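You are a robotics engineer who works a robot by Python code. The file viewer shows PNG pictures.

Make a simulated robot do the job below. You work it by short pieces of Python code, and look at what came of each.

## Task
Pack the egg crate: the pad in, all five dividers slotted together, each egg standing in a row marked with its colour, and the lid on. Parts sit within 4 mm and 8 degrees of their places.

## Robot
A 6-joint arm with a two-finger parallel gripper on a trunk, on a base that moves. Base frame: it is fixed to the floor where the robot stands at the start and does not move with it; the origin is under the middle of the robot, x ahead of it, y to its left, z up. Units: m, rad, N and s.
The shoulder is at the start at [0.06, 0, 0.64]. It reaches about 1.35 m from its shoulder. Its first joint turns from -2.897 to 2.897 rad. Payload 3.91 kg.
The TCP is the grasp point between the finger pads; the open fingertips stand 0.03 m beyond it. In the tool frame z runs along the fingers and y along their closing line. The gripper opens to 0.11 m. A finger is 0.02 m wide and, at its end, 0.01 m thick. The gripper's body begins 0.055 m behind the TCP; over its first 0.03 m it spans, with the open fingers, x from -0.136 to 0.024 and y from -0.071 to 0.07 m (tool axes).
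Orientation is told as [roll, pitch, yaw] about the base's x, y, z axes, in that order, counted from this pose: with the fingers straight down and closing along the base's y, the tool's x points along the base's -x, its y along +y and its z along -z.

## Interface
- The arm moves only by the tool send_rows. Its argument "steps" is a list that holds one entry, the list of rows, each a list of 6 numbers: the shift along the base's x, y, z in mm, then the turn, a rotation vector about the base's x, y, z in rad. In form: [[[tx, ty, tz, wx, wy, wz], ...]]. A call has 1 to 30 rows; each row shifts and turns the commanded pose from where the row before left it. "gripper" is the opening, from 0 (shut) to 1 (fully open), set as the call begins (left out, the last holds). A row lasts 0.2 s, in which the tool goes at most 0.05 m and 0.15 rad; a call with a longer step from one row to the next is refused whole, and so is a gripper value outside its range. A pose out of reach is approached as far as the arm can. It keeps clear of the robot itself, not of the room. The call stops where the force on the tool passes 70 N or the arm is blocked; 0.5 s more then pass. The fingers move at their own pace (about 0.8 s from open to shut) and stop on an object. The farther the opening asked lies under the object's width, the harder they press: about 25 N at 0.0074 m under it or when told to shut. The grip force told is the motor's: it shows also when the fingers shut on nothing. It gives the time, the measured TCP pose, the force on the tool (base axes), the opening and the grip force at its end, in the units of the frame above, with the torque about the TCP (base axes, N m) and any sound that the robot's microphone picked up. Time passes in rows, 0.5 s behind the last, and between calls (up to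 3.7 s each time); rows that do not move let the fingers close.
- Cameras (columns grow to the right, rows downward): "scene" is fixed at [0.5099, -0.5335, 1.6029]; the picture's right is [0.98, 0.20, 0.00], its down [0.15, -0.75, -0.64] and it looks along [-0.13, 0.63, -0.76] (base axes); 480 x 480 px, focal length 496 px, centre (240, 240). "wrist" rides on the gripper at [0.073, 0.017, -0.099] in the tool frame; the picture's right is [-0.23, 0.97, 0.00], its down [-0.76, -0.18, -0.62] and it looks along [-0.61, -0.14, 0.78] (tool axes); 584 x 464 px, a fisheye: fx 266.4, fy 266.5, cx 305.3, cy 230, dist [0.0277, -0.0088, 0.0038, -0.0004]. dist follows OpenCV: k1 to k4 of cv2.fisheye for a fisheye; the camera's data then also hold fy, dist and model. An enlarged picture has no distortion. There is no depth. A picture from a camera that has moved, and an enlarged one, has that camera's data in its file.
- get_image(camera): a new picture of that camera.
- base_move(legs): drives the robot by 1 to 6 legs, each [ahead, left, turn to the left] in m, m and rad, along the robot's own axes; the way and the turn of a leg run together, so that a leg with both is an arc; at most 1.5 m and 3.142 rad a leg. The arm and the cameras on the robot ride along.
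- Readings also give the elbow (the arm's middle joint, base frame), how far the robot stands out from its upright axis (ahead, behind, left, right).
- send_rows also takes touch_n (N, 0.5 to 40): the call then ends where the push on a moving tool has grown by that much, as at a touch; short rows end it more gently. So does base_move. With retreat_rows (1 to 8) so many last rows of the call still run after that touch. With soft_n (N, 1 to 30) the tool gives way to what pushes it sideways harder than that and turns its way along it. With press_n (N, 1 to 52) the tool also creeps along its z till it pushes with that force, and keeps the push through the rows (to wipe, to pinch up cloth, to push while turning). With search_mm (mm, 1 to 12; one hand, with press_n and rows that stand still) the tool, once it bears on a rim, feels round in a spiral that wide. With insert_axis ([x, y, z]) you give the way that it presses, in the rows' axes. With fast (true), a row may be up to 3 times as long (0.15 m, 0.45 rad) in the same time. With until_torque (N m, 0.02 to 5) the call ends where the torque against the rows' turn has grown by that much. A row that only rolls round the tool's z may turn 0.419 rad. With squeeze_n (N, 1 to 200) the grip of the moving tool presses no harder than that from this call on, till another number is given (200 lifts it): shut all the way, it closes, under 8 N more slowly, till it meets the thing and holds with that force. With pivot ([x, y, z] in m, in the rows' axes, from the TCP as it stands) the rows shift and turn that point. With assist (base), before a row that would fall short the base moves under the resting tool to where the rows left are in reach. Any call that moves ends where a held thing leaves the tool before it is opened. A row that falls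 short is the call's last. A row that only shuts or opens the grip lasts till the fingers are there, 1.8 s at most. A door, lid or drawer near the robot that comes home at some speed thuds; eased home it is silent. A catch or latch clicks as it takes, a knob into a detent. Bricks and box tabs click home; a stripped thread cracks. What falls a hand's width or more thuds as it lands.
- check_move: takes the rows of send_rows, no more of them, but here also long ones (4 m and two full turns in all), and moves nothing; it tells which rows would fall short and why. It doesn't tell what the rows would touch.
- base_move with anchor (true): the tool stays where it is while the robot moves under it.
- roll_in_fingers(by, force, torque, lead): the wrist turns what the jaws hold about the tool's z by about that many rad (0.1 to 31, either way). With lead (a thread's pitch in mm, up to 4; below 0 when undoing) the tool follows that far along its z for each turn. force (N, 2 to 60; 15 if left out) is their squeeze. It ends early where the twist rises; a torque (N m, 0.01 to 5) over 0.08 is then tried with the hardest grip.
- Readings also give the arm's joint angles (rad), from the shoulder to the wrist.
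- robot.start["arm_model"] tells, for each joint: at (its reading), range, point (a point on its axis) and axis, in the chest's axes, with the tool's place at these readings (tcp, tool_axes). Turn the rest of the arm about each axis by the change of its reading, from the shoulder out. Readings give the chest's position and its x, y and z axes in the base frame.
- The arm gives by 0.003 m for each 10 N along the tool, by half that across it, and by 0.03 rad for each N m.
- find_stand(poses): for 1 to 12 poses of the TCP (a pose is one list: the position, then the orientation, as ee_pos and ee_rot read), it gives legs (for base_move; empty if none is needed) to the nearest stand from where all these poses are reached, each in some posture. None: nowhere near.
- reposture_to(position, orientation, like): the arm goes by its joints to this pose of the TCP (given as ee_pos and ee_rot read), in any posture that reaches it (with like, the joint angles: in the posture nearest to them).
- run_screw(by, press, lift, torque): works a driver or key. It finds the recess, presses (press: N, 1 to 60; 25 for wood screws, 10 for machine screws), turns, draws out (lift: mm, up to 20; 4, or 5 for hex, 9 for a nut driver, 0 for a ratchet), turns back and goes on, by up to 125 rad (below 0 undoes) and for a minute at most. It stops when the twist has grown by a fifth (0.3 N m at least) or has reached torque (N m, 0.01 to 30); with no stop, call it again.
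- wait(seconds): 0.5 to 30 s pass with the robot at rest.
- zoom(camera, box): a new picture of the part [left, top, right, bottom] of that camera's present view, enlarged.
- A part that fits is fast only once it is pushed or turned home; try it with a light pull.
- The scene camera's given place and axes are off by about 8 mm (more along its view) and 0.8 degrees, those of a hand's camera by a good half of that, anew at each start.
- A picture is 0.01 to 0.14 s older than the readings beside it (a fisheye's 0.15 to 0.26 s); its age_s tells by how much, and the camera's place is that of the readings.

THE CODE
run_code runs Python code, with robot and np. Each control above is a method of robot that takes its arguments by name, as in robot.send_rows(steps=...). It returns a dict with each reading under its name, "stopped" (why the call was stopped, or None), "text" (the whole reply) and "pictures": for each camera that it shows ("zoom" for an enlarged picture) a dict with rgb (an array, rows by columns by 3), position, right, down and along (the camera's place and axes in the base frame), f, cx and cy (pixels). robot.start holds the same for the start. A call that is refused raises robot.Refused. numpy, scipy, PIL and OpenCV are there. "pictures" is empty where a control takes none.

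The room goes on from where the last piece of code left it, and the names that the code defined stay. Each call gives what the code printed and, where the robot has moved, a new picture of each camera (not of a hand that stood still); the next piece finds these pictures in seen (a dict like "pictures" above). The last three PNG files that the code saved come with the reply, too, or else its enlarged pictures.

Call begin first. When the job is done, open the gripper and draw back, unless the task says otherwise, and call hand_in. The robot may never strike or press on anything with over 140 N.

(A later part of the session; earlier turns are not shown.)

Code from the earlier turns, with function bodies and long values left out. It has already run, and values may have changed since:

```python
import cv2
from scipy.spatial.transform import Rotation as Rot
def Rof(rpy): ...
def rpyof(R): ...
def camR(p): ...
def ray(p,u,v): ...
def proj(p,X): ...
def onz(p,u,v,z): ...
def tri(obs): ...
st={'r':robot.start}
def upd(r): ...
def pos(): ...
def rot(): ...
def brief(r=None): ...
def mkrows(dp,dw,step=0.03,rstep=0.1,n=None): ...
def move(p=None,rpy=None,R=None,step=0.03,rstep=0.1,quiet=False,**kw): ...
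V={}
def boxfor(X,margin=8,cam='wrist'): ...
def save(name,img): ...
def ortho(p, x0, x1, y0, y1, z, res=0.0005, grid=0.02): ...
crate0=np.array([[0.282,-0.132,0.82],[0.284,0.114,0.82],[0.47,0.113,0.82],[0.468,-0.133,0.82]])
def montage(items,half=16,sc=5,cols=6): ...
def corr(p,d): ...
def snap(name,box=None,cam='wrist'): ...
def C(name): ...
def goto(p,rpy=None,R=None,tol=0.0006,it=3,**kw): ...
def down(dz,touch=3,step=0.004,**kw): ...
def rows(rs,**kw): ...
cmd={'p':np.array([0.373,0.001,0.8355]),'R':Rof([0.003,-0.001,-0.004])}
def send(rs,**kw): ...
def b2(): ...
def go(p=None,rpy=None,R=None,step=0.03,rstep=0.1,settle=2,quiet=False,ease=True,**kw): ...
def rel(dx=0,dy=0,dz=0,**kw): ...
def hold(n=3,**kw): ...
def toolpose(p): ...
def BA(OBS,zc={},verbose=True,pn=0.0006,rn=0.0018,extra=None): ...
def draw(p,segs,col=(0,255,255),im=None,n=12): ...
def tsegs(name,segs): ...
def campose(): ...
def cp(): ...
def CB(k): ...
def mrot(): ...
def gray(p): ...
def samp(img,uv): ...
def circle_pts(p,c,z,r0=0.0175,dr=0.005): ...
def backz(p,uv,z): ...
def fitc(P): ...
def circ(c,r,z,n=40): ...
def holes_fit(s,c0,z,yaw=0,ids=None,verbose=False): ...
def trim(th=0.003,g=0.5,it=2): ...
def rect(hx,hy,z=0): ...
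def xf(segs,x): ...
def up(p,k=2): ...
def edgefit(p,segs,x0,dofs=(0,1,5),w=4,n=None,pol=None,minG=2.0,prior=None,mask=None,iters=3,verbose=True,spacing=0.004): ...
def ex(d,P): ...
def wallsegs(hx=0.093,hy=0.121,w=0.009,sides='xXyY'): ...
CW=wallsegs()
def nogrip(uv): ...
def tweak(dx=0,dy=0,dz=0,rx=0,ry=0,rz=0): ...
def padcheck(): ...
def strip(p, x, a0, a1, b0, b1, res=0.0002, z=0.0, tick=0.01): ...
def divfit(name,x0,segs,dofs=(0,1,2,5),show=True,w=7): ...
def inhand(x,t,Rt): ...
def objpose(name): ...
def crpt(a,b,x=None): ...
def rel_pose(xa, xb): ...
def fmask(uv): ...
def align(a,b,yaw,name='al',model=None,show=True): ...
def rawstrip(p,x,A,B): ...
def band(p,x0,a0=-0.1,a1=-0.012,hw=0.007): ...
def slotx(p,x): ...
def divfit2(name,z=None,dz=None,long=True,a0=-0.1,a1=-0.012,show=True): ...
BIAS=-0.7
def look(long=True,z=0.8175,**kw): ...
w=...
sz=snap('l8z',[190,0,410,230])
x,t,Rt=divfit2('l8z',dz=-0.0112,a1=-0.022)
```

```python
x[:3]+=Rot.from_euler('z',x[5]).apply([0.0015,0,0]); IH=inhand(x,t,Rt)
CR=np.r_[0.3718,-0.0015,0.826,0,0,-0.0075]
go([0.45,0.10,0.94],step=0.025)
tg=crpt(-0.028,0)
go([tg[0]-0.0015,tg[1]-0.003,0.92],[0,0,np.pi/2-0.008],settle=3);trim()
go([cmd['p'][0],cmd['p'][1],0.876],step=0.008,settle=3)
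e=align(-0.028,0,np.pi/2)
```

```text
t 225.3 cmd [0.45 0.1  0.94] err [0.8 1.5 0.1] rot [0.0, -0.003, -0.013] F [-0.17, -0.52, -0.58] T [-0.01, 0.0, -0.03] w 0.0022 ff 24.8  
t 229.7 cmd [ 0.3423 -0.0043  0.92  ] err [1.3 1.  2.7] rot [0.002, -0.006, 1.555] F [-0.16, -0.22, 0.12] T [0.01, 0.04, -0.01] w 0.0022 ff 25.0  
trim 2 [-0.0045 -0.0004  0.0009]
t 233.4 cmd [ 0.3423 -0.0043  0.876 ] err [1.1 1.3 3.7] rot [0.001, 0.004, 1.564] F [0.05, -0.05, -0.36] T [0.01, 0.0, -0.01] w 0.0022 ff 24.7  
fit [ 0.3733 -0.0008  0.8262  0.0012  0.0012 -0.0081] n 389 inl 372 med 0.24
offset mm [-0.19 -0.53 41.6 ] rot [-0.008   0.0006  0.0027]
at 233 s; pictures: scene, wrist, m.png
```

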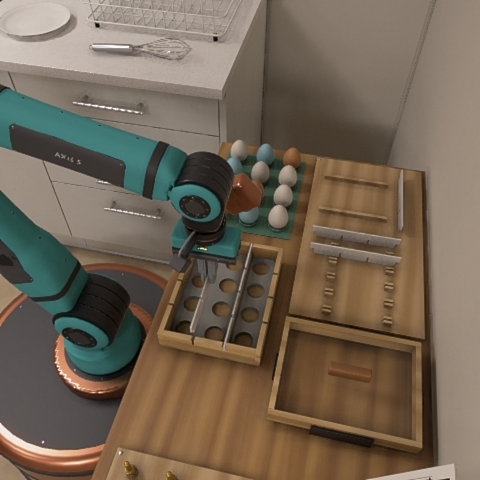

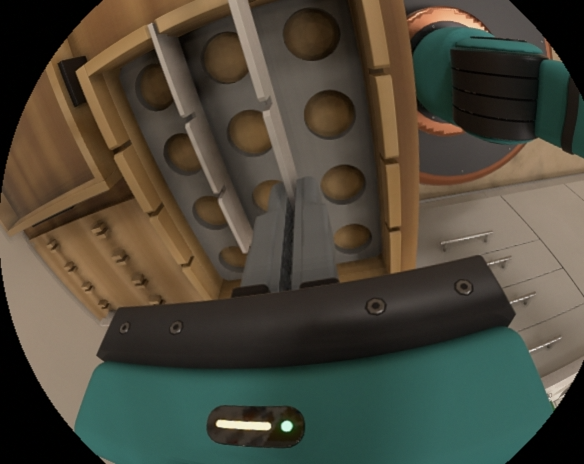

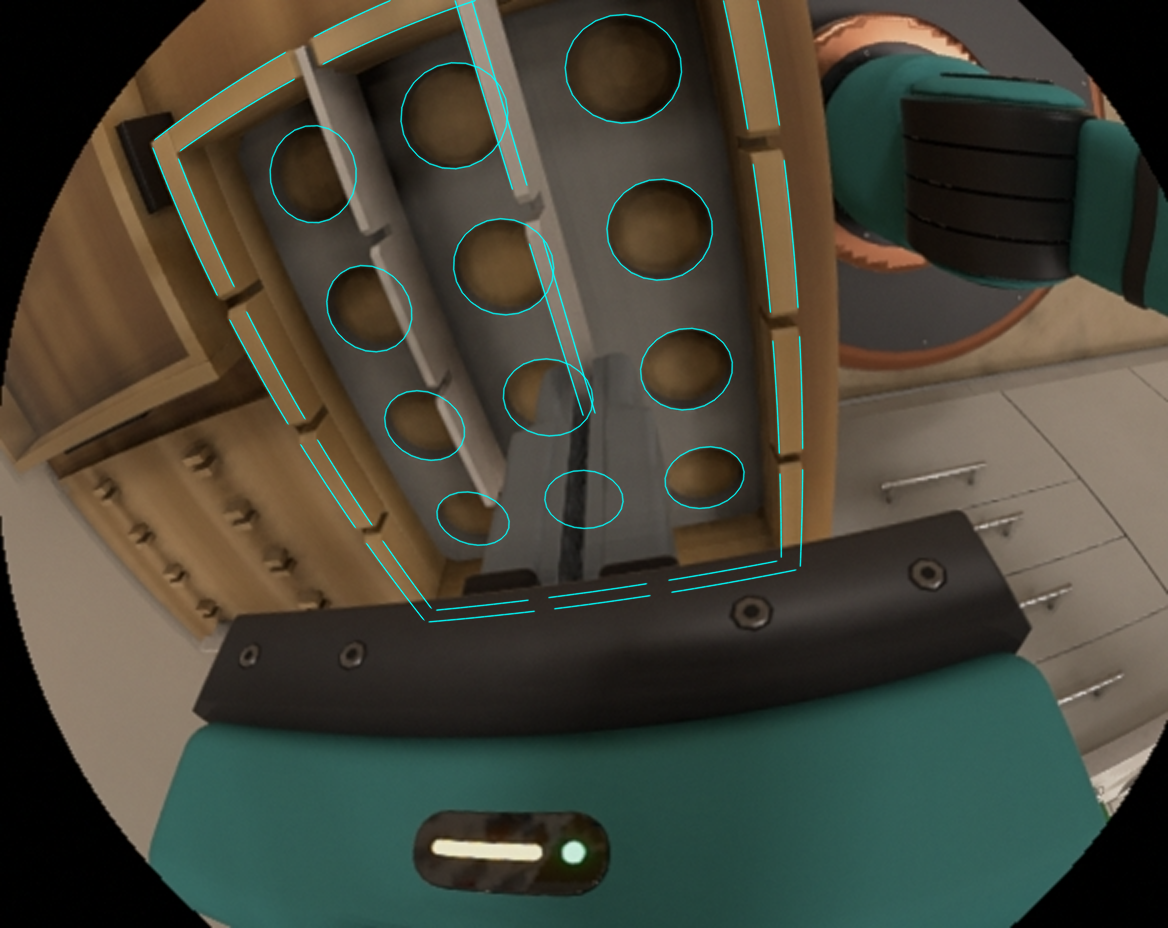

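```python
tweak(dx=0.2,dy=0.4,rx=0.003)
rel(dz=-8,step=0.002,touch_n=2.5,ease=False)
e=align(-0.028,0,np.pi/2,show=False)
if max(abs(e[0]),abs(e[1]))<1.2:
    rel(dx=-e[0]*0.6,dy=-e[1]*0.6,dz=-(e[2]-18),step=0.002,touch_n=2.5,ease=False)
    e=align(-0.028,0,np.pi/2,show=False)
z=robot.zoom(camera='scene',box=[165,290,245,370])
```

```text
t 235.9 cmd [ 0.3425 -0.0039  0.868 ] err [0.8 1.8 1.6] rot [0.001, 0.004, 1.564] F [0.33, 0.01, -0.12] T [0.0, -0.01, -0.01] w 0.0022 ff 25.1  
fit [ 0.3716 -0.0009  0.8265  0.001   0.0002 -0.0087] n 383 inl 364 med 0.24
offset mm [ 0.37 -0.87 32.73] rot [-0.0084  0.0006  0.0024]
t 238.1 cmd [ 0.3423 -0.0034  0.8533] err [ 0.5 -0.2  2.7] rot [0.001, 0.004, 1.564] F [-0.24, 0.11, -0.08] T [0.0, 0.0, -0.02] w 0.0022 ff 24.9  
fit [ 0.3711 -0.001   0.826   0.0015  0.0023 -0.0081] n 357 inl 337 med 0.23
offset mm [ 0.   -0.15 18.54] rot [-0.0083  0.0009  0.0024]
at 238 s; pictures: scene, wrist, 322_zoom.png
```

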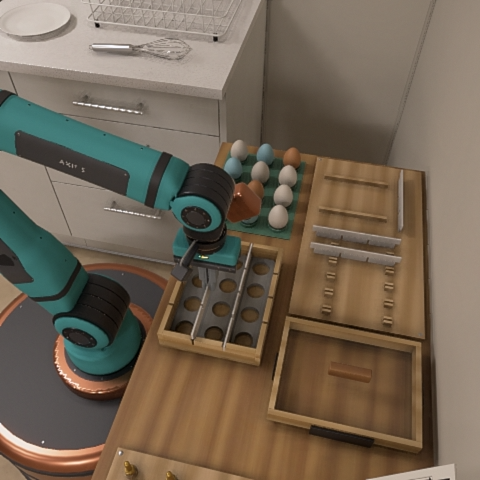

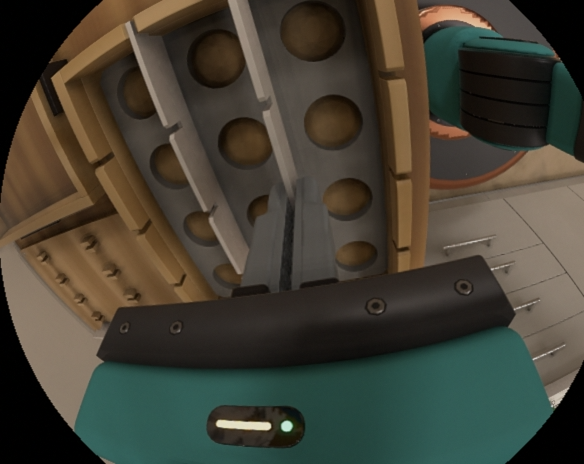

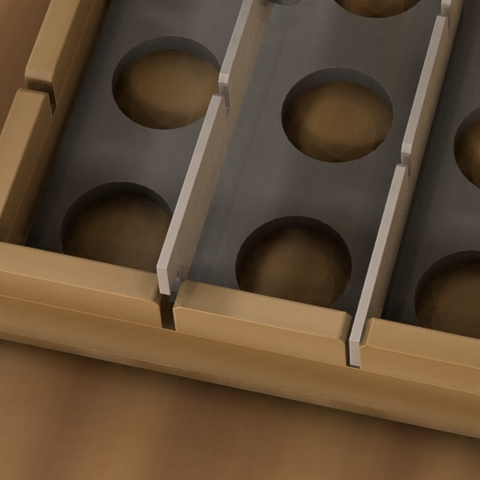

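```python
rel(dx=0.1,dz=-22,step=0.0015,touch_n=3,ease=False)
hold()
e=align(-0.028,0,np.pi/2,show=False)
z=robot.zoom(camera='scene',box=[165,290,245,370])
```

```text
t 241.6 cmd [ 0.3424 -0.0034  0.8363] err [1.9 1.  0. ] rot [0.002, -0.005, 1.563] F [-0.9, 0.1, -0.4] T [0.01, 0.03, -0.01] w 0.0022 ff 25.4 STOP stopped in row 15: the force on the tool changed by as much as was asked; the commanded pose now lies on the row's line, as far along as the tool got 
t 242.2 cmd [ 0.3424 -0.0034  0.8363] err [1.9 1.  0. ] rot [0.002, -0.005, 1.563] F [-1.61, -0.04, -0.51] T [0.02, -0.01, 0.03] w 0.0022 ff 24.6  
fit [ 0.3714 -0.0005  0.8254 -0.0005  0.0012 -0.0083] n 322 inl 299 med 0.25
offset mm [ 0.78  0.23 -0.53] rot [-0.0013  0.0034  0.001 ]
at 242 s; pictures: scene, wrist, 327_zoom.png
```

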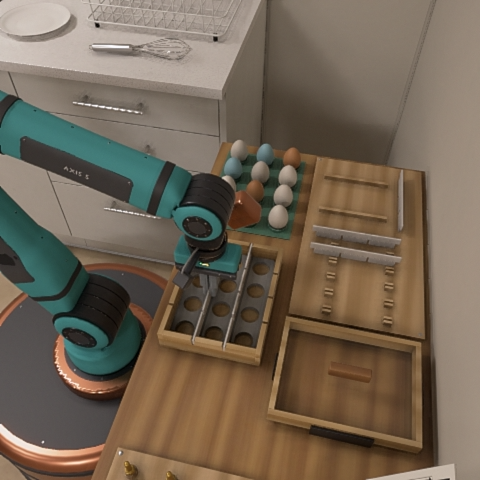

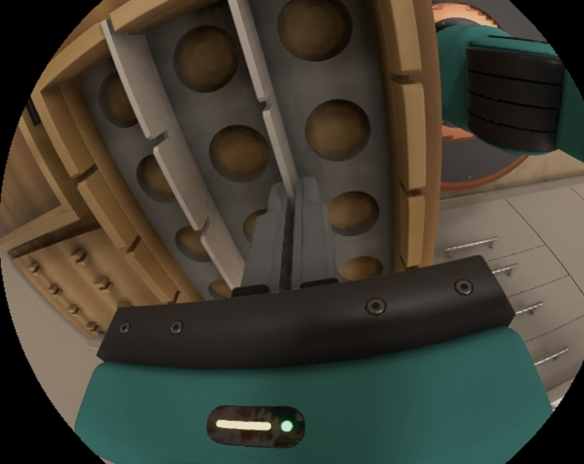

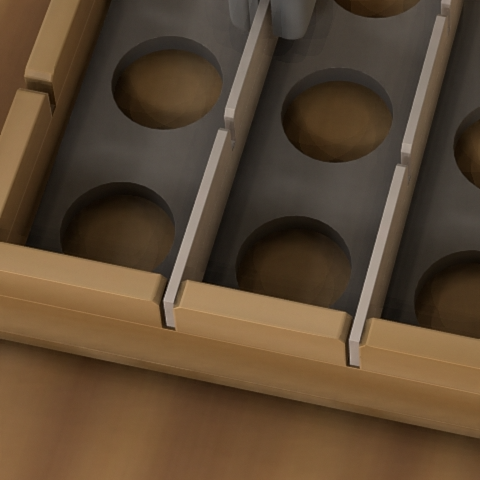

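```python
hold(4,gripper=0.10)
rel(dz=45,step=0.006)
go([0.40,0.0,0.95],[0,0,-0.008],step=0.02,settle=4)
s=snap('a2',boxfor(crate0))
xc=edgefit(s,CW,CR,dofs=range(6),w=6,iters=4,prior=[0.003,0.003,0.002,0.003,0.003,0.005])
xr=xc.copy();xr[5]+=np.pi/2
save('o1',strip(s,xr,-0.13,0.13,-0.1,0.1,res=0.00022,tick=0.028))
```

```text
t 243.4 cmd [ 0.3424 -0.0034  0.8363] err [ 2.   0.9 -0.5] rot [0.004, -0.005, 1.563] F [-0.33, -0.08, -0.27] T [0.03, 0.02, 0.01] w 0.0115 ff 0.2  
t 245.9 cmd [ 0.3424 -0.0034  0.8813] err [ 0.7 -0.1 -0.4] rot [0.004, -0.006, 1.563] F [-0.14, 0.21, 0.08] T [0.02, -0.01, 0.0] w 0.0115 ff 0.1  
t 250.4 cmd [0.4  0.   0.95] err [ 1.7  0.7 -0.6] rot [0.004, -0.001, -0.008] F [0.04, 0.22, 0.13] T [-0.03, -0.03, -0.03] w 0.0115 ff 0.0  
fit [ 0.3732 -0.0011  0.8264  0.0017 -0.0018 -0.0097] n 332 inl 315 med 0.24
at 250 s; pictures: scene, wrist, o1.png
```

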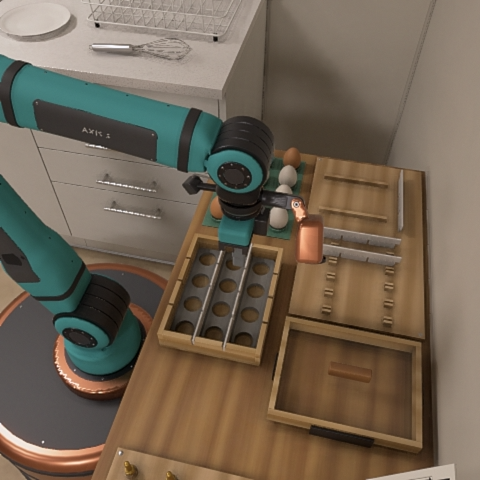

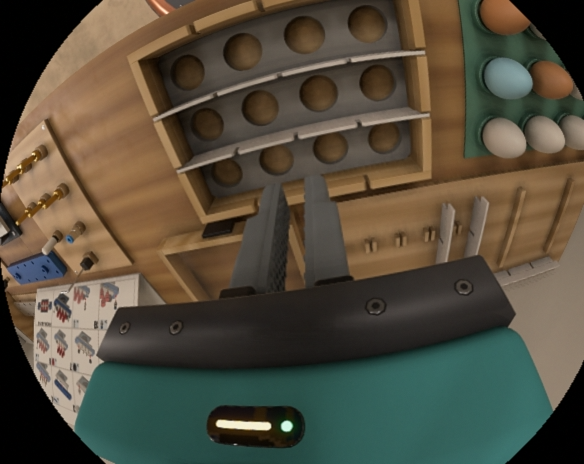

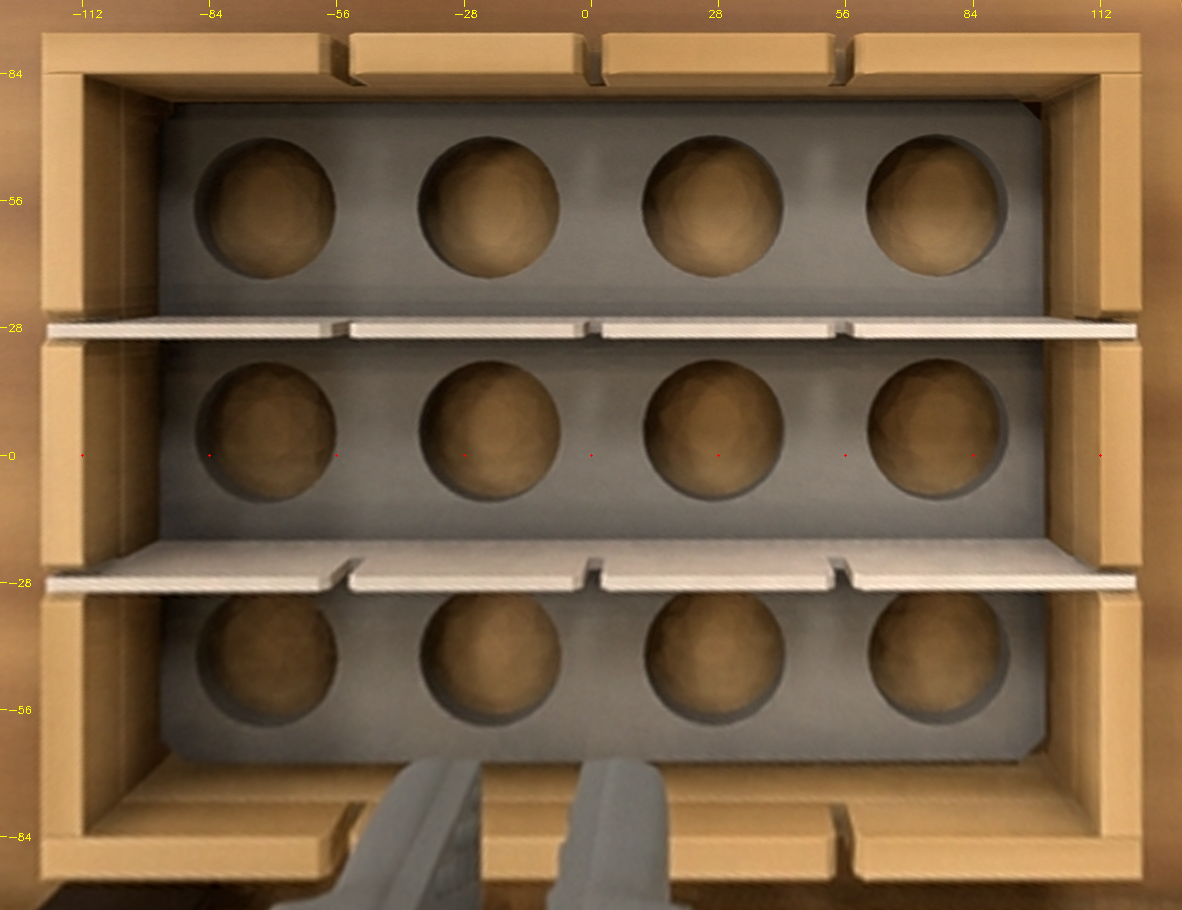

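```python
def endx(p,x,a=-0.092):
    A=np.arange(a-0.01,a+0.01,0.00005);B=np.arange(-0.001,0.001,0.0002)
    S=rawstrip(p,x,A,B)[...,2].mean(0)
    from scipy.ndimage import gaussian_filter1d
    G=gaussian_filter1d(S,3,order=1);G[np.minimum.reduce([np.roll(S,k) for k in(-20,0,20)])<4]=0;G[:20]=0;G[-20:]=0
    return A[G.argmax()]
def divfit2(name,z=None,dz=None,long=False,a0=-0.085,a1=-0.022,show=True):
    s=C(name);t,Rt=toolpose(V[name]);yaw=rpyof(Rt)[2]
    x=band(s,np.r_[t[0],t[1],z if z is not None else t[2]+dz,0,0,yaw],a0,a1)
    d=endx(s,x)+0.092;x[:3]+=Rot.from_euler('z',x[5]).apply([d,0,0])
    if show: save('o1',strip(s,x,-0.12,0.04,-0.025,0.025,res=0.00015))
    print('tool',t,rpyof(Rt),'obj',x,'obj-tool mm',np.round((x[:3]-t)*1000,1),'dyaw',round(x[5]-yaw,4))
    return x,t,Rt
go([0.6098,0.152,0.93],[0,0,-0.006],gripper=0.15,step=0.025)
go([0.6098,0.152,0.856],step=0.01,settle=3);trim()
w,x,t,Rt=look()
```

```text
t 253.5 cmd [0.6098 0.152  0.93  ] err [2.7 2.1 0.5] rot [0.004, 0.001, -0.008] F [0.43, -0.11, 0.2] T [0.01, 0.0, 0.01] w 0.0166 ff 0.0  
t 256.2 cmd [0.6098 0.152  0.856 ] err [1.4 2.6 0.3] rot [0.004, -0.001, -0.008] F [0.16, -0.02, -0.12] T [0.02, -0.04, 0.02] w 0.0166 ff 0.1  
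trim 2 [-0.0057  0.0001 -0.0029]
band n 63 med 0.0
tool [0.6123 0.1542 0.855 ] [-0.0064  0.0001 -0.0087] obj [ 0.6106  0.1531  0.8175  0.      0.     -0.0077] obj-tool mm [ -1.7  -1.1 -37.5] dyaw 0.0011
   need move [-1.7 -0.2]
at 258 s; pictures: scene, wrist, o1.png
```

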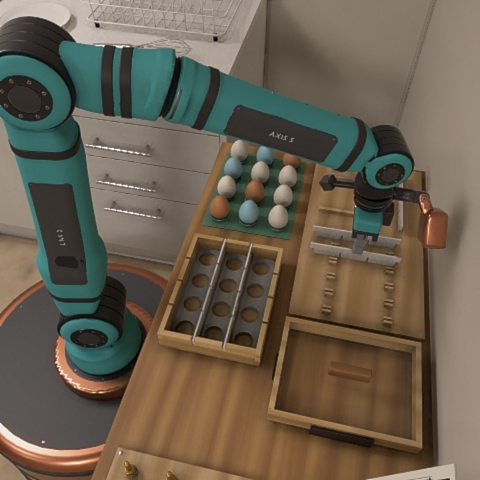

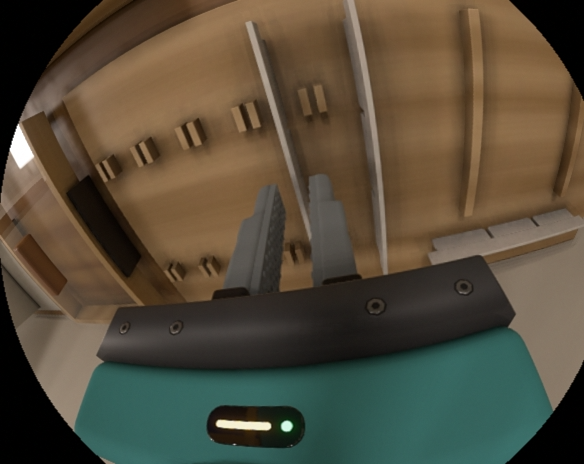

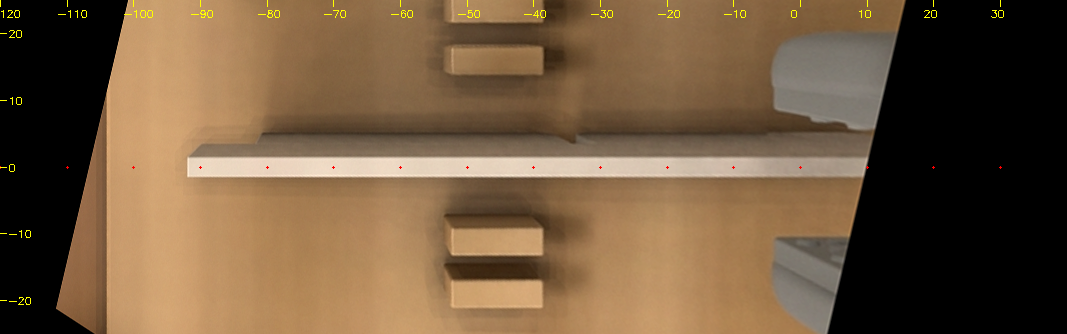

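```python
def inhand2(x,t,Rt,Rpick):
    yaw=rpyof(Rt)[2]
    Ro=Rot.from_euler('z',rpyof(Rpick)[2]).as_matrix()
    M=Rpick.T@Ro; ax=M[:,0].copy(); ax[1]=(Rt.T@Rot.from_euler('z',x[5]).apply([1,0,0]))[1]; ax/=np.linalg.norm(ax)
    ay=np.array([0,1.,0]);ay-=ax*(ax@ay);ay/=np.linalg.norm(ay)
    return Rt.T@(x[:3]-t),np.c_[ax,ay,np.cross(ax,ay)]
def pick_div(w):
    global IH
    rel(dx=w[0]*0.6,dy=w[1]*0.6,dz=(0.829-cmd['p'][2])*1000,step=0.003,touch_n=2,ease=False)
    if st['r']['stopped']: return
    for i in range(3):
        w,x,t,Rt=look(show=False)
        lat=abs((Rt.T@np.r_[w,0])[1])
        if lat<0.8: break
        tweak(dx=w[0]*0.5,dy=w[1]*0.5)
    dz=x[2]-t[2];Rp=mrot()
    hold(5,gripper=0.0,squeeze_n=25);hold(2)
    rel(dz=15,step=0.003,ease=False);rel(dz=60,step=0.01)
    snap('dz',[190,0,410,230]);x,t,Rt=divfit2('dz',dz=dz)
    IH=inhand2(x,t,Rt,Rp);print(IH)
pick_div(w)
```

```text
t 260.2 cmd [0.6088 0.1519 0.829 ] err [3.1 0.9 0.6] rot [-0.005, 0.0, -0.009] F [-0.13, 0.51, -0.51] T [0.0, -0.03, 0.0] w 0.0166 ff 0.1  
band n 63 med 0.0
tool [0.6122 0.1529 0.8277] [-0.0053  0.0007 -0.0093] obj [ 0.611   0.1523  0.8175  0.      0.     -0.0088] obj-tool mm [ -1.2  -0.6 -10.2] dyaw 0.0005
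   need move [-1.2  0.2]
t 261.6 cmd [0.6088 0.1519 0.829 ] err [3.  1.1 0.5] rot [-0.008, -0.001, -0.009] F [-0.07, -0.23, 0.0] T [0.02, -0.05, 0.02] w 0.0025 ff 25.3  
t 262.1 cmd [0.6088 0.1519 0.829 ] err [3.  1.1 0.5] rot [-0.008, -0.001, -0.009] F [-0.26, -0.25, 0.53] T [0.01, 0.01, -0.01] w 0.0025 ff 24.9  
t 263.8 cmd [0.6088 0.1519 0.844 ] err [ 0.9  2.1 -0.6] rot [-0.008, -0.001, -0.009] F [0.08, 0.15, 0.11] T [0.0, -0.04, 0.0] w 0.0025 ff 24.7  
t 266.1 cmd [0.6088 0.1519 0.904 ] err [ 2.8  2.9 -0.1] rot [-0.008, 0.001, -0.009] F [0.68, -0.49, -0.16] T [-0.02, -0.03, -0.02] w 0.0025 ff 25.1  
band n 63 med 0.0
tool [0.6109 0.1522 0.904 ] [-0.0057  0.0008 -0.0082] obj [ 0.61    0.1516  0.8938  0.      0.     -0.0097] obj-tool mm [ -0.9  -0.5 -10.2] dyaw -0.0014
(array([ 0.0009, -0.0005,  0.0102]), array([[-1.    , -0.0014,  0.0004],
       [-0.0014,  1.    , -0.    ],
       [-0.0004, -0.    , -1.    ]]))
at 266 s; pictures: scene, wrist, o1.png
```

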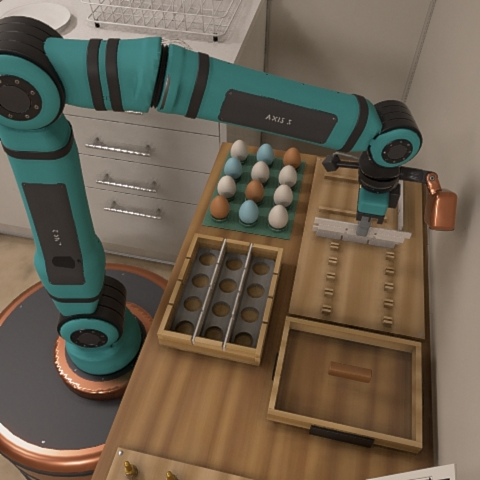

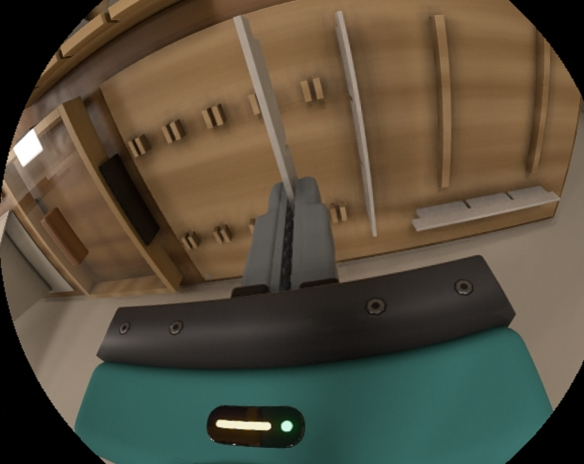

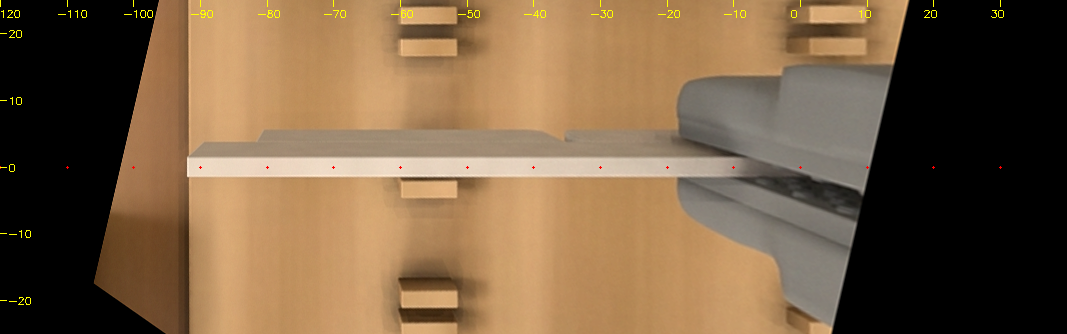

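```python
LSEG=[([-0.092,sg*0.0015,0],[0,sg*0.0015,0]) for sg in(-1,1)]
def over(b,yaw=0):
    tg=crpt(0,b)
    go([tg[0],tg[1]-0.001,0.92],[0,0,yaw-0.008],step=0.025,settle=3);trim()
    go([cmd['p'][0],cmd['p'][1],0.876],step=0.008,settle=3)
    e=align(0,b,yaw)
    for i in range(4):
        if max(abs(e[0]),abs(e[1]))<0.5: break
        tweak(dx=-e[0]*0.6,dy=-e[1]*0.6); e=align(0,b,yaw)
    return e
e=over(0.0)
```

```text
t 269.6 cmd [ 0.3718 -0.0025  0.92  ] err [2.5 1.2 2.4] rot [-0.005, 0.0, -0.009] F [-0.05, -0.16, -0.3] T [0.02, 0.0, 0.01] w 0.0025 ff 24.7  
trim 2 [ 0.0027  0.0032 -0.0011]
t 273.3 cmd [ 0.3718 -0.0025  0.876 ] err [ 0.9 -0.5  0.7] rot [0.003, 0.003, -0.009] F [-0.04, 0.0, 0.08] T [0.01, 0.02, 0.01] w 0.0025 ff 24.4  
fit [ 0.3709 -0.0018  0.8254  0.0014 -0.0003 -0.0093] n 489 inl 454 med 0.24
offset mm [ 0.98 -1.36 40.44] rot [ 0.0011  0.0028 -0.0022]
fit [ 0.3713 -0.0007  0.8268  0.002   0.0008 -0.0084] n 492 inl 451 med 0.24
offset mm [ 0.24  0.73 40.5 ] rot [ 0.0016  0.0037 -0.0023]
fit [ 0.3712 -0.0022  0.8265  0.0017 -0.0005 -0.009 ] n 480 inl 434 med 0.25
offset mm [-0.04  0.49 39.65] rot [ 0.0013  0.0039 -0.0024]
at 275 s; pictures: scene, wrist, m.png
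```

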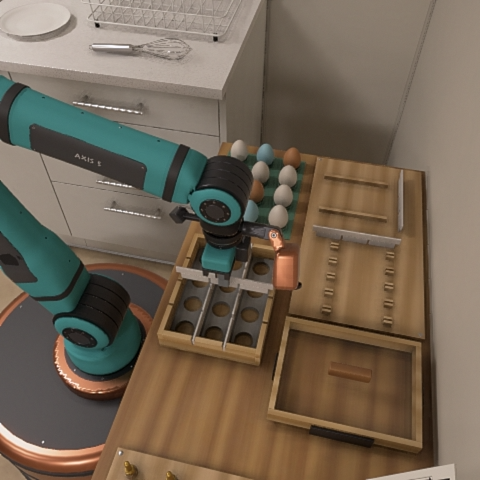

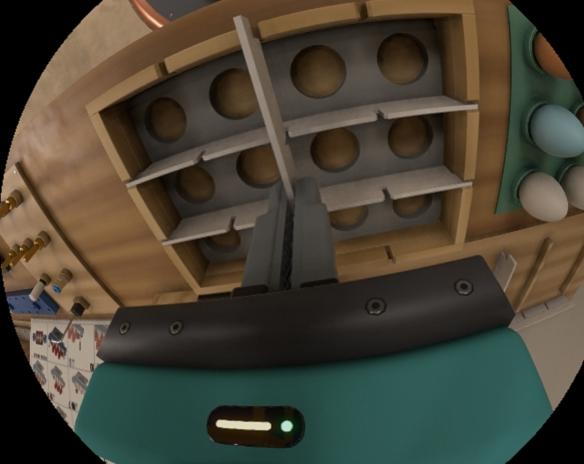

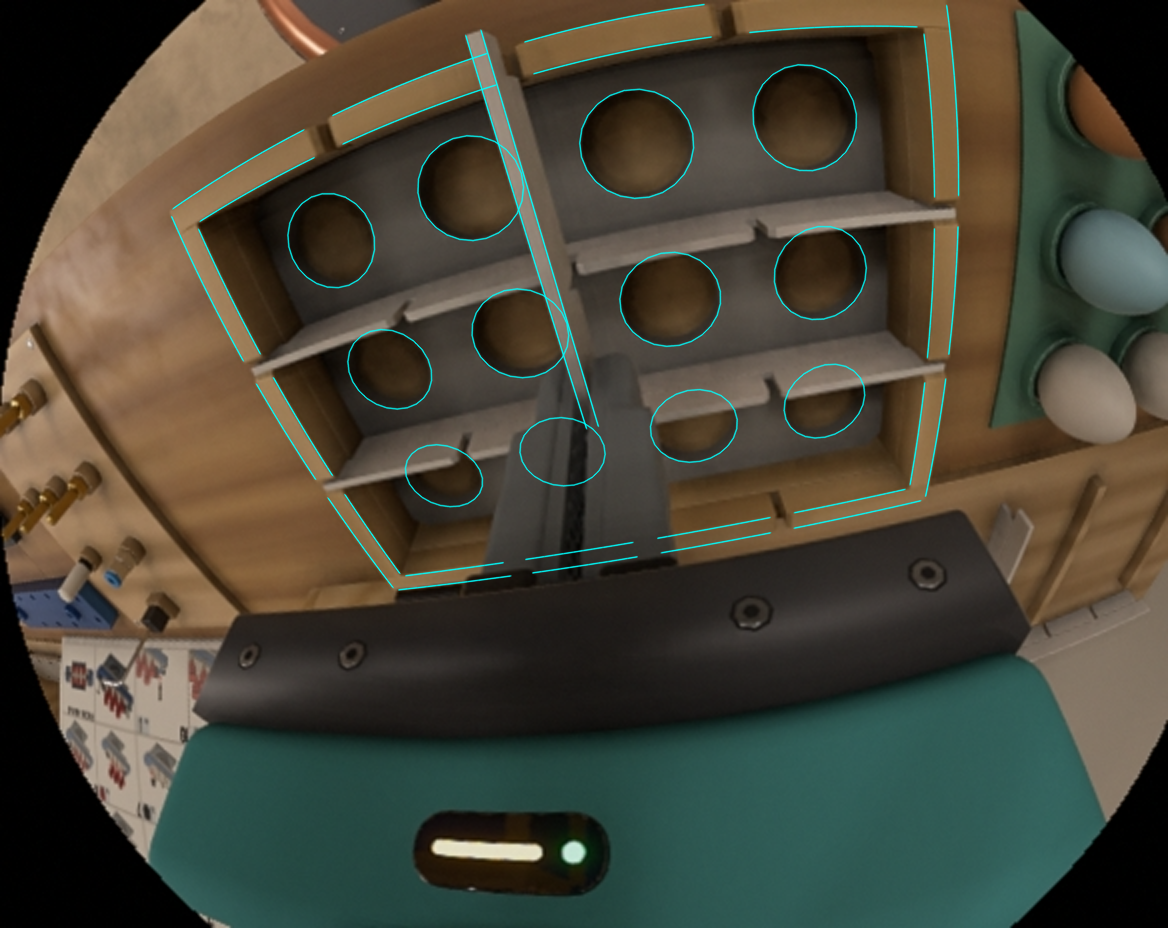

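```python
def insert(b,e,yaw=0,a=0):
    stops=0
    for i in range(12):
        lv=[h for h in (33,24,17,8,-4) if h<e[2]-2.5][0]
        cx=np.clip(-e[0]*0.6,-0.8,0.8) if abs(e[0])>0.3 else 0; cy=np.clip(-e[1]*0.6,-0.8,0.8) if abs(e[1])>0.3 else 0
        if max(abs(e[0]),abs(e[1]))>0.9 or st['r']['stopped']:
            tweak(dx=cx,dy=cy,dz=0.3 if st['r']['stopped'] else 0);cx=cy=0
        r=rel(dx=cx,dy=cy,dz=lv-e[2],step=0.0015,touch_n=3,ease=False)
        e=align(a,b,yaw,show=False)
        if r['stopped']:
            stops+=1
            if e[2]<0.5 or stops>=3: break
        if e[2]<-2: break
    return e
e=insert(0,e)
z=robot.zoom(camera='scene',box=[150,220,300,370])
```

```text
t 277.0 cmd [ 0.3711 -0.0024  0.8694] err [ 1.7  2.  -0.4] rot [0.001, 0.003, -0.009] F [-0.02, -0.47, 0.1] T [0.01, 0.03, -0.02] w 0.0025 ff 25.3  
fit [ 0.3726 -0.0012  0.8255  0.0014 -0.0007 -0.0077] n 461 inl 421 med 0.25
offset mm [ 0.45 -0.26 33.05] rot [ 0.0012  0.0043 -0.0028]
t 279.0 cmd [ 0.3708 -0.0024  0.8603] err [ 3.4 -0.2  1.1] rot [0.001, 0.003, -0.009] F [0.01, -0.24, 0.12] T [0.0, -0.01, -0.01] w 0.0025 ff 25.1  
fit [ 0.3722 -0.0019  0.8274  0.0028 -0.001  -0.0069] n 438 inl 395 med 0.24
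offset mm [ 1.24 -1.25 24.35] rot [ 0.0012  0.0039 -0.0028]
t 281.5 cmd [ 0.3701 -0.0017  0.853 ] err [ 1.8  1.2 -0.1] rot [0.001, 0.003, -0.009] F [0.16, -0.11, -0.04] T [-0.01, 0.0, 0.01] w 0.0025 ff 24.8  
fit [ 0.3718 -0.001   0.8249  0.0022  0.0008 -0.008 ] n 419 inl 379 med 0.25
offset mm [ 0.19 -0.3  16.18] rot [ 0.0005  0.0038 -0.0025]
t 283.3 cmd [ 0.3701 -0.0017  0.8448] err [ 1.1  0.2 -0.3] rot [0.001, 0.003, -0.009] F [-0.15, 0.08, -0.35] T [0.0, 0.02, -0.01] w 0.0025 ff 24.7  
fit [ 0.371  -0.0016  0.8261  0.0033  0.0002 -0.0073] n 407 inl 372 med 0.25
offset mm [-0.42 -0.02  7.78] rot [ 0.0003  0.0036 -0.0027]
t 285.2 cmd [ 0.3702 -0.0017  0.8364] err [1.7 3.1 0. ] rot [0.003, 0.003, -0.009] F [0.3, 0.7, 0.3] T [-0.04, -0.02, 0.0] w 0.0025 ff 24.6 STOP stopped in row 7: the force on the tool changed by as much as was asked; the commanded pose now lies on the row's line, as far along as the tool got 
fit [ 0.3721 -0.0019  0.8268  0.0022 -0.0007 -0.0084] n 393 inl 332 med 0.25
offset mm [0.41 0.71 0.15] rot [-0.0004  0.0062 -0.0023]
at 285 s; pictures: scene, wrist, 377_zoom.png
```

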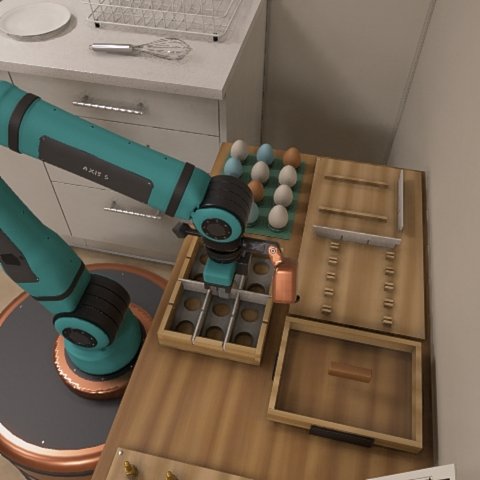

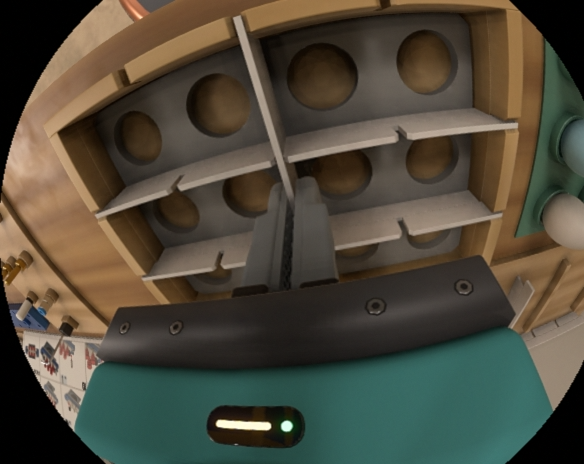

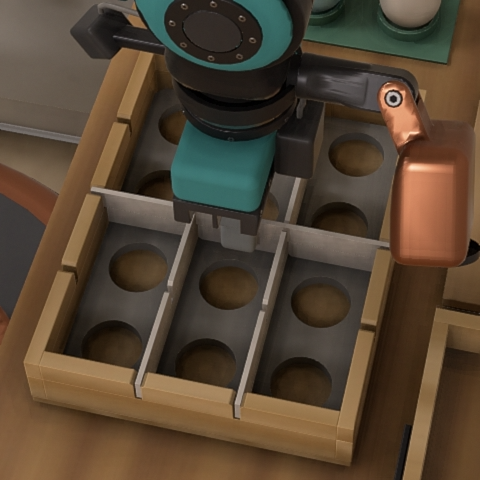

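```python
hold(4,gripper=0.12)
rel(dz=45,step=0.006)
rel(dz=45,step=0.02)
go([0.607,0.1995,0.93],[0,0,-0.006],gripper=0.15,step=0.025)
go([0.607,0.1995,0.856],step=0.01,settle=3);trim()
w,x,t,Rt=look()
if np.abs(w).max()<3.5: pick_div(w)
```

```text
t 286.4 cmd [ 0.3702 -0.0017  0.8364] err [1.4 2.9 0.2] rot [0.001, 0.003, -0.009] F [0.02, 0.13, -0.19] T [-0.03, 0.02, -0.01] w 0.0134 ff 0.1  
t 288.9 cmd [ 0.3702 -0.0017  0.8814] err [2.6 1.7 0.5] rot [0.001, 0.003, -0.009] F [0.38, -0.56, -0.38] T [0.01, 0.01, 0.02] w 0.0134 ff 0.0  
t 290.4 cmd [ 0.3702 -0.0017  0.9264] err [0.9 1.  0.3] rot [0.003, 0.003, -0.009] F [0.07, -0.19, 0.27] T [-0.01, 0.0, 0.02] w 0.0134 ff 0.0  
t 294.7 cmd [0.607  0.1995 0.93  ] err [3.3 0.7 1.4] rot [0.001, -0.001, -0.011] F [-0.22, 0.11, -0.09] T [0.04, -0.01, 0.02] w 0.0164 ff 0.0  
t 297.3 cmd [0.607  0.1995 0.856 ] err [0.2 1.  0.5] rot [0.001, -0.001, -0.011] F [-0.09, 0.13, -0.27] T [0.0, -0.02, 0.01] w 0.0164 ff 0.1  
trim 2 [-0.0004  0.0009  0.0047]
band n 63 med 0.0
tool [0.6081 0.1998 0.8567] [-0.0009  0.0008 -0.0005] obj [ 0.6084  0.2006  0.8175  0.      0.     -0.0035] obj-tool mm [  0.3   0.8 -39.2] dyaw -0.003
   need move [0.3 1.5]
t 301.3 cmd [0.6072 0.2004 0.829 ] err [1.9 1.3 2. ] rot [0.0, -0.001, -0.002] F [-0.22, 0.23, -0.2] T [0.0, 0.0, 0.02] w 0.0164 ff 0.0  
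band n 63 med 0.0
tool [0.6099 0.201  0.8303] [-0.0003  0.0002  0.0001] obj [ 0.6102  0.202   0.8175  0.      0.     -0.0028] obj-tool mm [  0.3   1.  -12.8] dyaw -0.0029
   need move [0.4 1.7]
band n 63 med 0.0
tool [0.6094 0.2005 0.8302] [-0.0009 -0.0002 -0.0003] obj [ 0.6093  0.2     0.8175  0.      0.     -0.0036] obj-tool mm [ -0.2  -0.5 -12.7] dyaw -0.0033
   need move [-0.2  0.2]
t 303.6 cmd [0.6074 0.2013 0.829 ] err [0.8 1.2 0.9] rot [-0.002, 0.001, -0.002] F [0.11, -0.02, -0.12] T [0.02, -0.01, 0.0] w 0.0022 ff 25.0  
t 304.1 cmd [0.6074 0.2013 0.829 ] err [0.8 1.2 0.9] rot [-0.002, 0.001, -0.002] F [-0.49, -0.11, 0.22] T [-0.02, 0.01, 0.0] w 0.0022 ff 24.7  
t 305.8 cmd [0.6074 0.2013 0.844 ] err [1.3 1.8 1.3] rot [-0.002, 0.001, 0.0] F [-0.32, 0.13, -0.36] T [0.0, -0.01, 0.02] w 0.0022 ff 25.4  
t 308.1 cmd [0.6074 0.2013 0.904 ] err [0.9 0.6 0.6] rot [-0.002, 0.001, -0.002] F [0.19, 0.18, -0.22] T [0.0, 0.0, -0.01] w 0.0022 ff 24.9  
band n 63 med 0.0
tool [0.6083 0.2002 0.9039] [0.0014 0.0007 0.0007] obj [ 0.6082  0.1995  0.8912  0.      0.     -0.0004] obj-tool mm [ -0.   -0.7 -12.7] dyaw -0.0011
(array([ 0.    , -0.0007,  0.0127]), array([[-1.    , -0.0011, -0.0006],
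       [-0.0011,  1.    ,  0.    ],
       [ 0.0006,  0.    , -1.    ]]))
at 308 s; pictures: scene, wrist, o1.png
```

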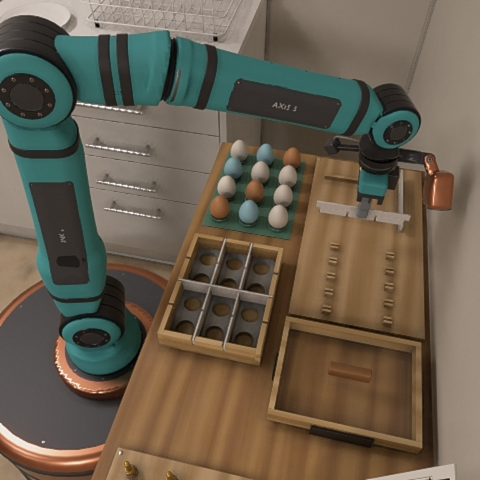

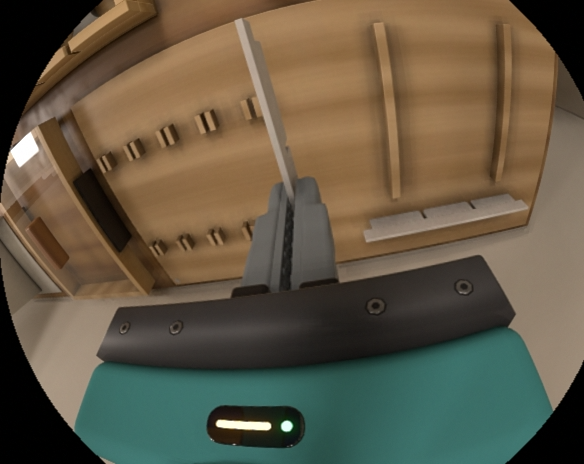

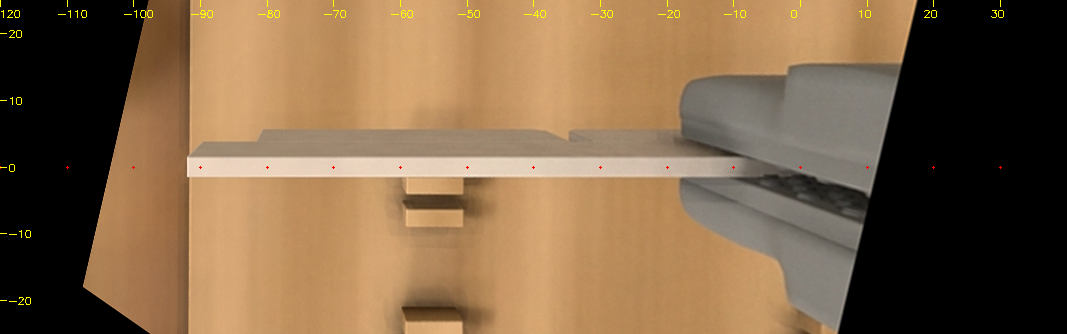

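```python
e=over(-0.056)
if max(abs(e[0]),abs(e[1]))<1.0 and abs(e[5])<0.008:
    e=insert(-0.056,e)
z=robot.zoom(camera='scene',box=[150,220,300,370])
```

```text
t 313.0 cmd [ 0.3714 -0.0585  0.92  ] err [1.4 1.2 2.7] rot [0.0, 0.001, 0.0] F [0.1, -0.04, -0.25] T [0.01, -0.04, -0.01] w 0.0022 ff 25.2  
trim 1 [-0.0004  0.0007 -0.0019]
t 316.1 cmd [ 0.3714 -0.0585  0.876 ] err [2.6 1.6 2.5] rot [-0.001, -0.001, -0.011] F [-0.05, -0.18, -0.11] T [-0.02, -0.03, -0.03] w 0.0022 ff 25.1  
fit [ 0.3726  0.      0.8268  0.0025 -0.0002 -0.0072] n 472 inl 406 med 0.25
offset mm [ 2.69 -1.36 38.86] rot [-0.0019  0.0019 -0.0018]
fit [ 0.3723 -0.0007  0.825   0.0022  0.001  -0.0077] n 478 inl 401 med 0.24
offset mm [ 0.83 -0.8  38.11] rot [-0.0013  0.0022 -0.0019]
fit [ 0.3722 -0.0009  0.8263  0.0021 -0.0012 -0.0096] n 472 inl 401 med 0.25
offset mm [ 0.32  0.07 38.27] rot [-0.0019  0.0025 -0.0018]
t 319.3 cmd [ 0.3691 -0.0572  0.8707] err [2.4 2.  1.4] rot [-0.001, -0.001, -0.011] F [-0.14, -0.55, -0.27] T [-0.02, 0.01, 0.0] w 0.0022 ff 24.6  
fit [ 0.3721 -0.0011  0.8268  0.0013 -0.0018 -0.0069] n 448 inl 376 med 0.25
offset mm [ 0.56 -0.39 33.2 ] rot [-0.0013  0.0028 -0.0021]
t 321.3 cmd [ 0.3687 -0.057   0.8615] err [3.4 0.7 1.3] rot [-0.001, -0.001, -0.011] F [-0.06, -0.22, 0.14] T [0.01, 0.01, 0.01] w 0.0022 ff 25.4  
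fit [ 0.3728 -0.0008  0.8264  0.0007 -0.0029 -0.0078] n 421 inl 344 med 0.24
offset mm [ 1.31 -0.15 24.82] rot [-0.0006  0.0044 -0.0021]
t 324.1 cmd [ 0.368  -0.057   0.8537] err [ 2.3  2.6 -0.4] rot [-0.001, -0.001, -0.011] F [-0.11, 0.02, -0.18] T [-0.01, 0.02, -0.03] w 0.0022 ff 25.5  
fit [ 0.373  -0.0015  0.8256  0.0017 -0.0024 -0.0084] n 398 inl 327 med 0.24
offset mm [-0.05  1.01 16.16] rot [-0.0024  0.0046 -0.0019]
t 326.7 cmd [ 0.368  -0.0576  0.8456] err [3.5 1.1 0.8] rot [-0.001, -0.001, -0.011] F [0.12, -0.19, -0.33] T [0.01, 0.02, -0.01] w 0.0022 ff 25.4  
fit [ 0.3712 -0.0028  0.8258  0.0021 -0.0027 -0.0076] n 386 inl 310 med 0.25
offset mm [0.15 0.01 7.79] rot [-0.0024  0.0048 -0.0018]
t 329.0 cmd [ 0.368  -0.0576  0.8377] err [0.6 0.1 0. ] rot [-0.001, -0.001, -0.011] F [1.0, -0.7, 0.4] T [-0.02, -0.02, 0.0] w 0.0022 ff 25.2 STOP stopped in row 9: the force on the tool changed by as much as was asked; the commanded pose now lies on the row's line, as far along as the tool got 
fit [ 0.3716 -0.0013  0.8265  0.0028 -0.002  -0.009 ] n 358 inl 282 med 0.24
offset mm [-1.2  -0.8  -1.47] rot [-0.0019  0.0046 -0.0014]
at 329 s; pictures: scene, wrist, m.png
```

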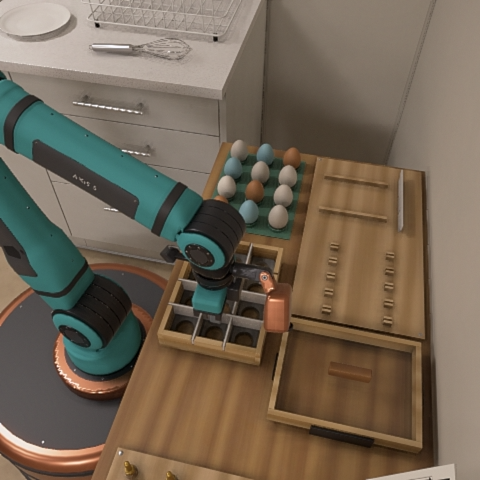

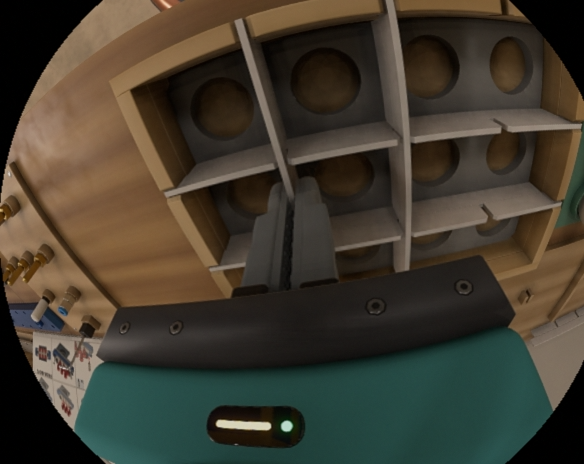

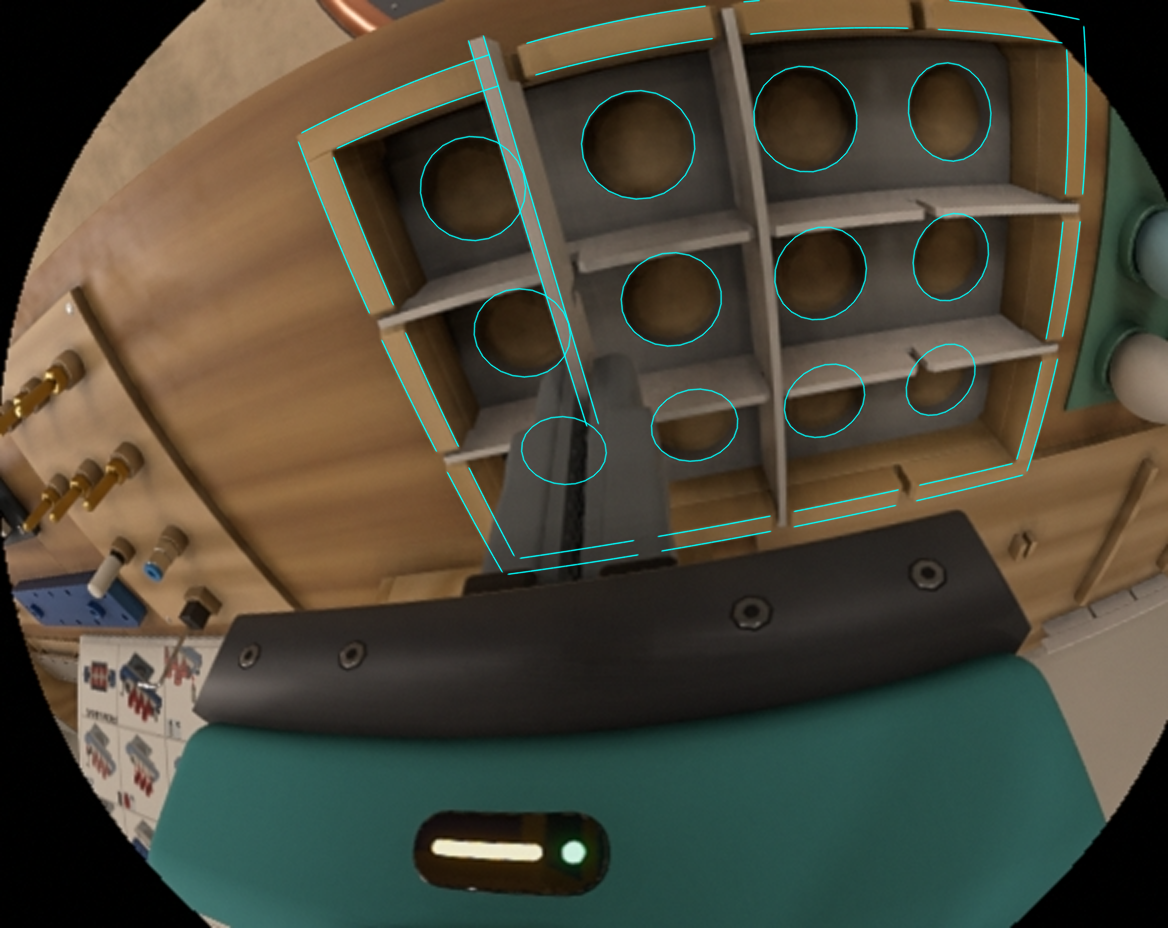

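```python
hold(4,gripper=0.12)
rel(dz=45,step=0.006)
rel(dz=50,step=0.02)
go([0.55,0.2,0.95],[0,0,0.8],gripper=0.15,step=0.025)
go([0.66,0.332,0.93],[0,0,np.pi/2-0.003],step=0.025,settle=3);trim()
print(st['r']['stands out'],st['r']['ee_pos'],st['r']['joint angles'])
s=snap('w1')
save('m',cv2.resize(s['rgb'],None,fx=2,fy=2))
z=robot.zoom(camera='scene',box=[340,20,480,160])
```

```text
t 329.9 cmd [ 0.368  -0.0576  0.8377] err [ 0.2 -0.1  0.1] rot [-0.001, 0.001, -0.011] F [0.13, 0.0, 0.18] T [-0.02, 0.0, -0.02] w 0.0132 ff 0.1  
t 332.4 cmd [ 0.368  -0.0576  0.8827] err [ 1.5  0.1 -1.5] rot [-0.001, 0.001, -0.011] F [-0.54, -0.05, 0.04] T [-0.01, 0.05, 0.01] w 0.0132 ff 0.0  
t 333.9 cmd [ 0.368  -0.0576  0.9327] err [ 0.7  1.9 -1.2] rot [-0.001, -0.001, -0.011] F [0.33, -0.05, -0.04] T [0.0, 0.03, 0.02] w 0.0132 ff 0.1  
t 337.7 cmd [0.55 0.2  0.95] err [ 4.   2.  -1.4] rot [0.001, 0.002, 0.801] F [-0.16, -0.25, -0.16] T [-0.05, -0.02, -0.01] w 0.0162 ff 0.0  
t 341.1 cmd [0.66  0.332 0.93 ] err [ 2.7  1.3 -1.6] rot [-0.001, 0.002, 1.565] F [-0.09, -0.14, 0.08] T [0.03, 0.0, -0.01] w 0.0162 ff 0.1  
trim 1 [-0.0026 -0.0021 -0.003 ]
[0.741, 0.305, 0.472, 0.305] [0.6627, 0.3334, 0.9284] [-0.508, 0.161, 0.0, 1.642, -0.003, 1.332, -1.058]
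at 342 s; pictures: scene, wrist, m.png
```

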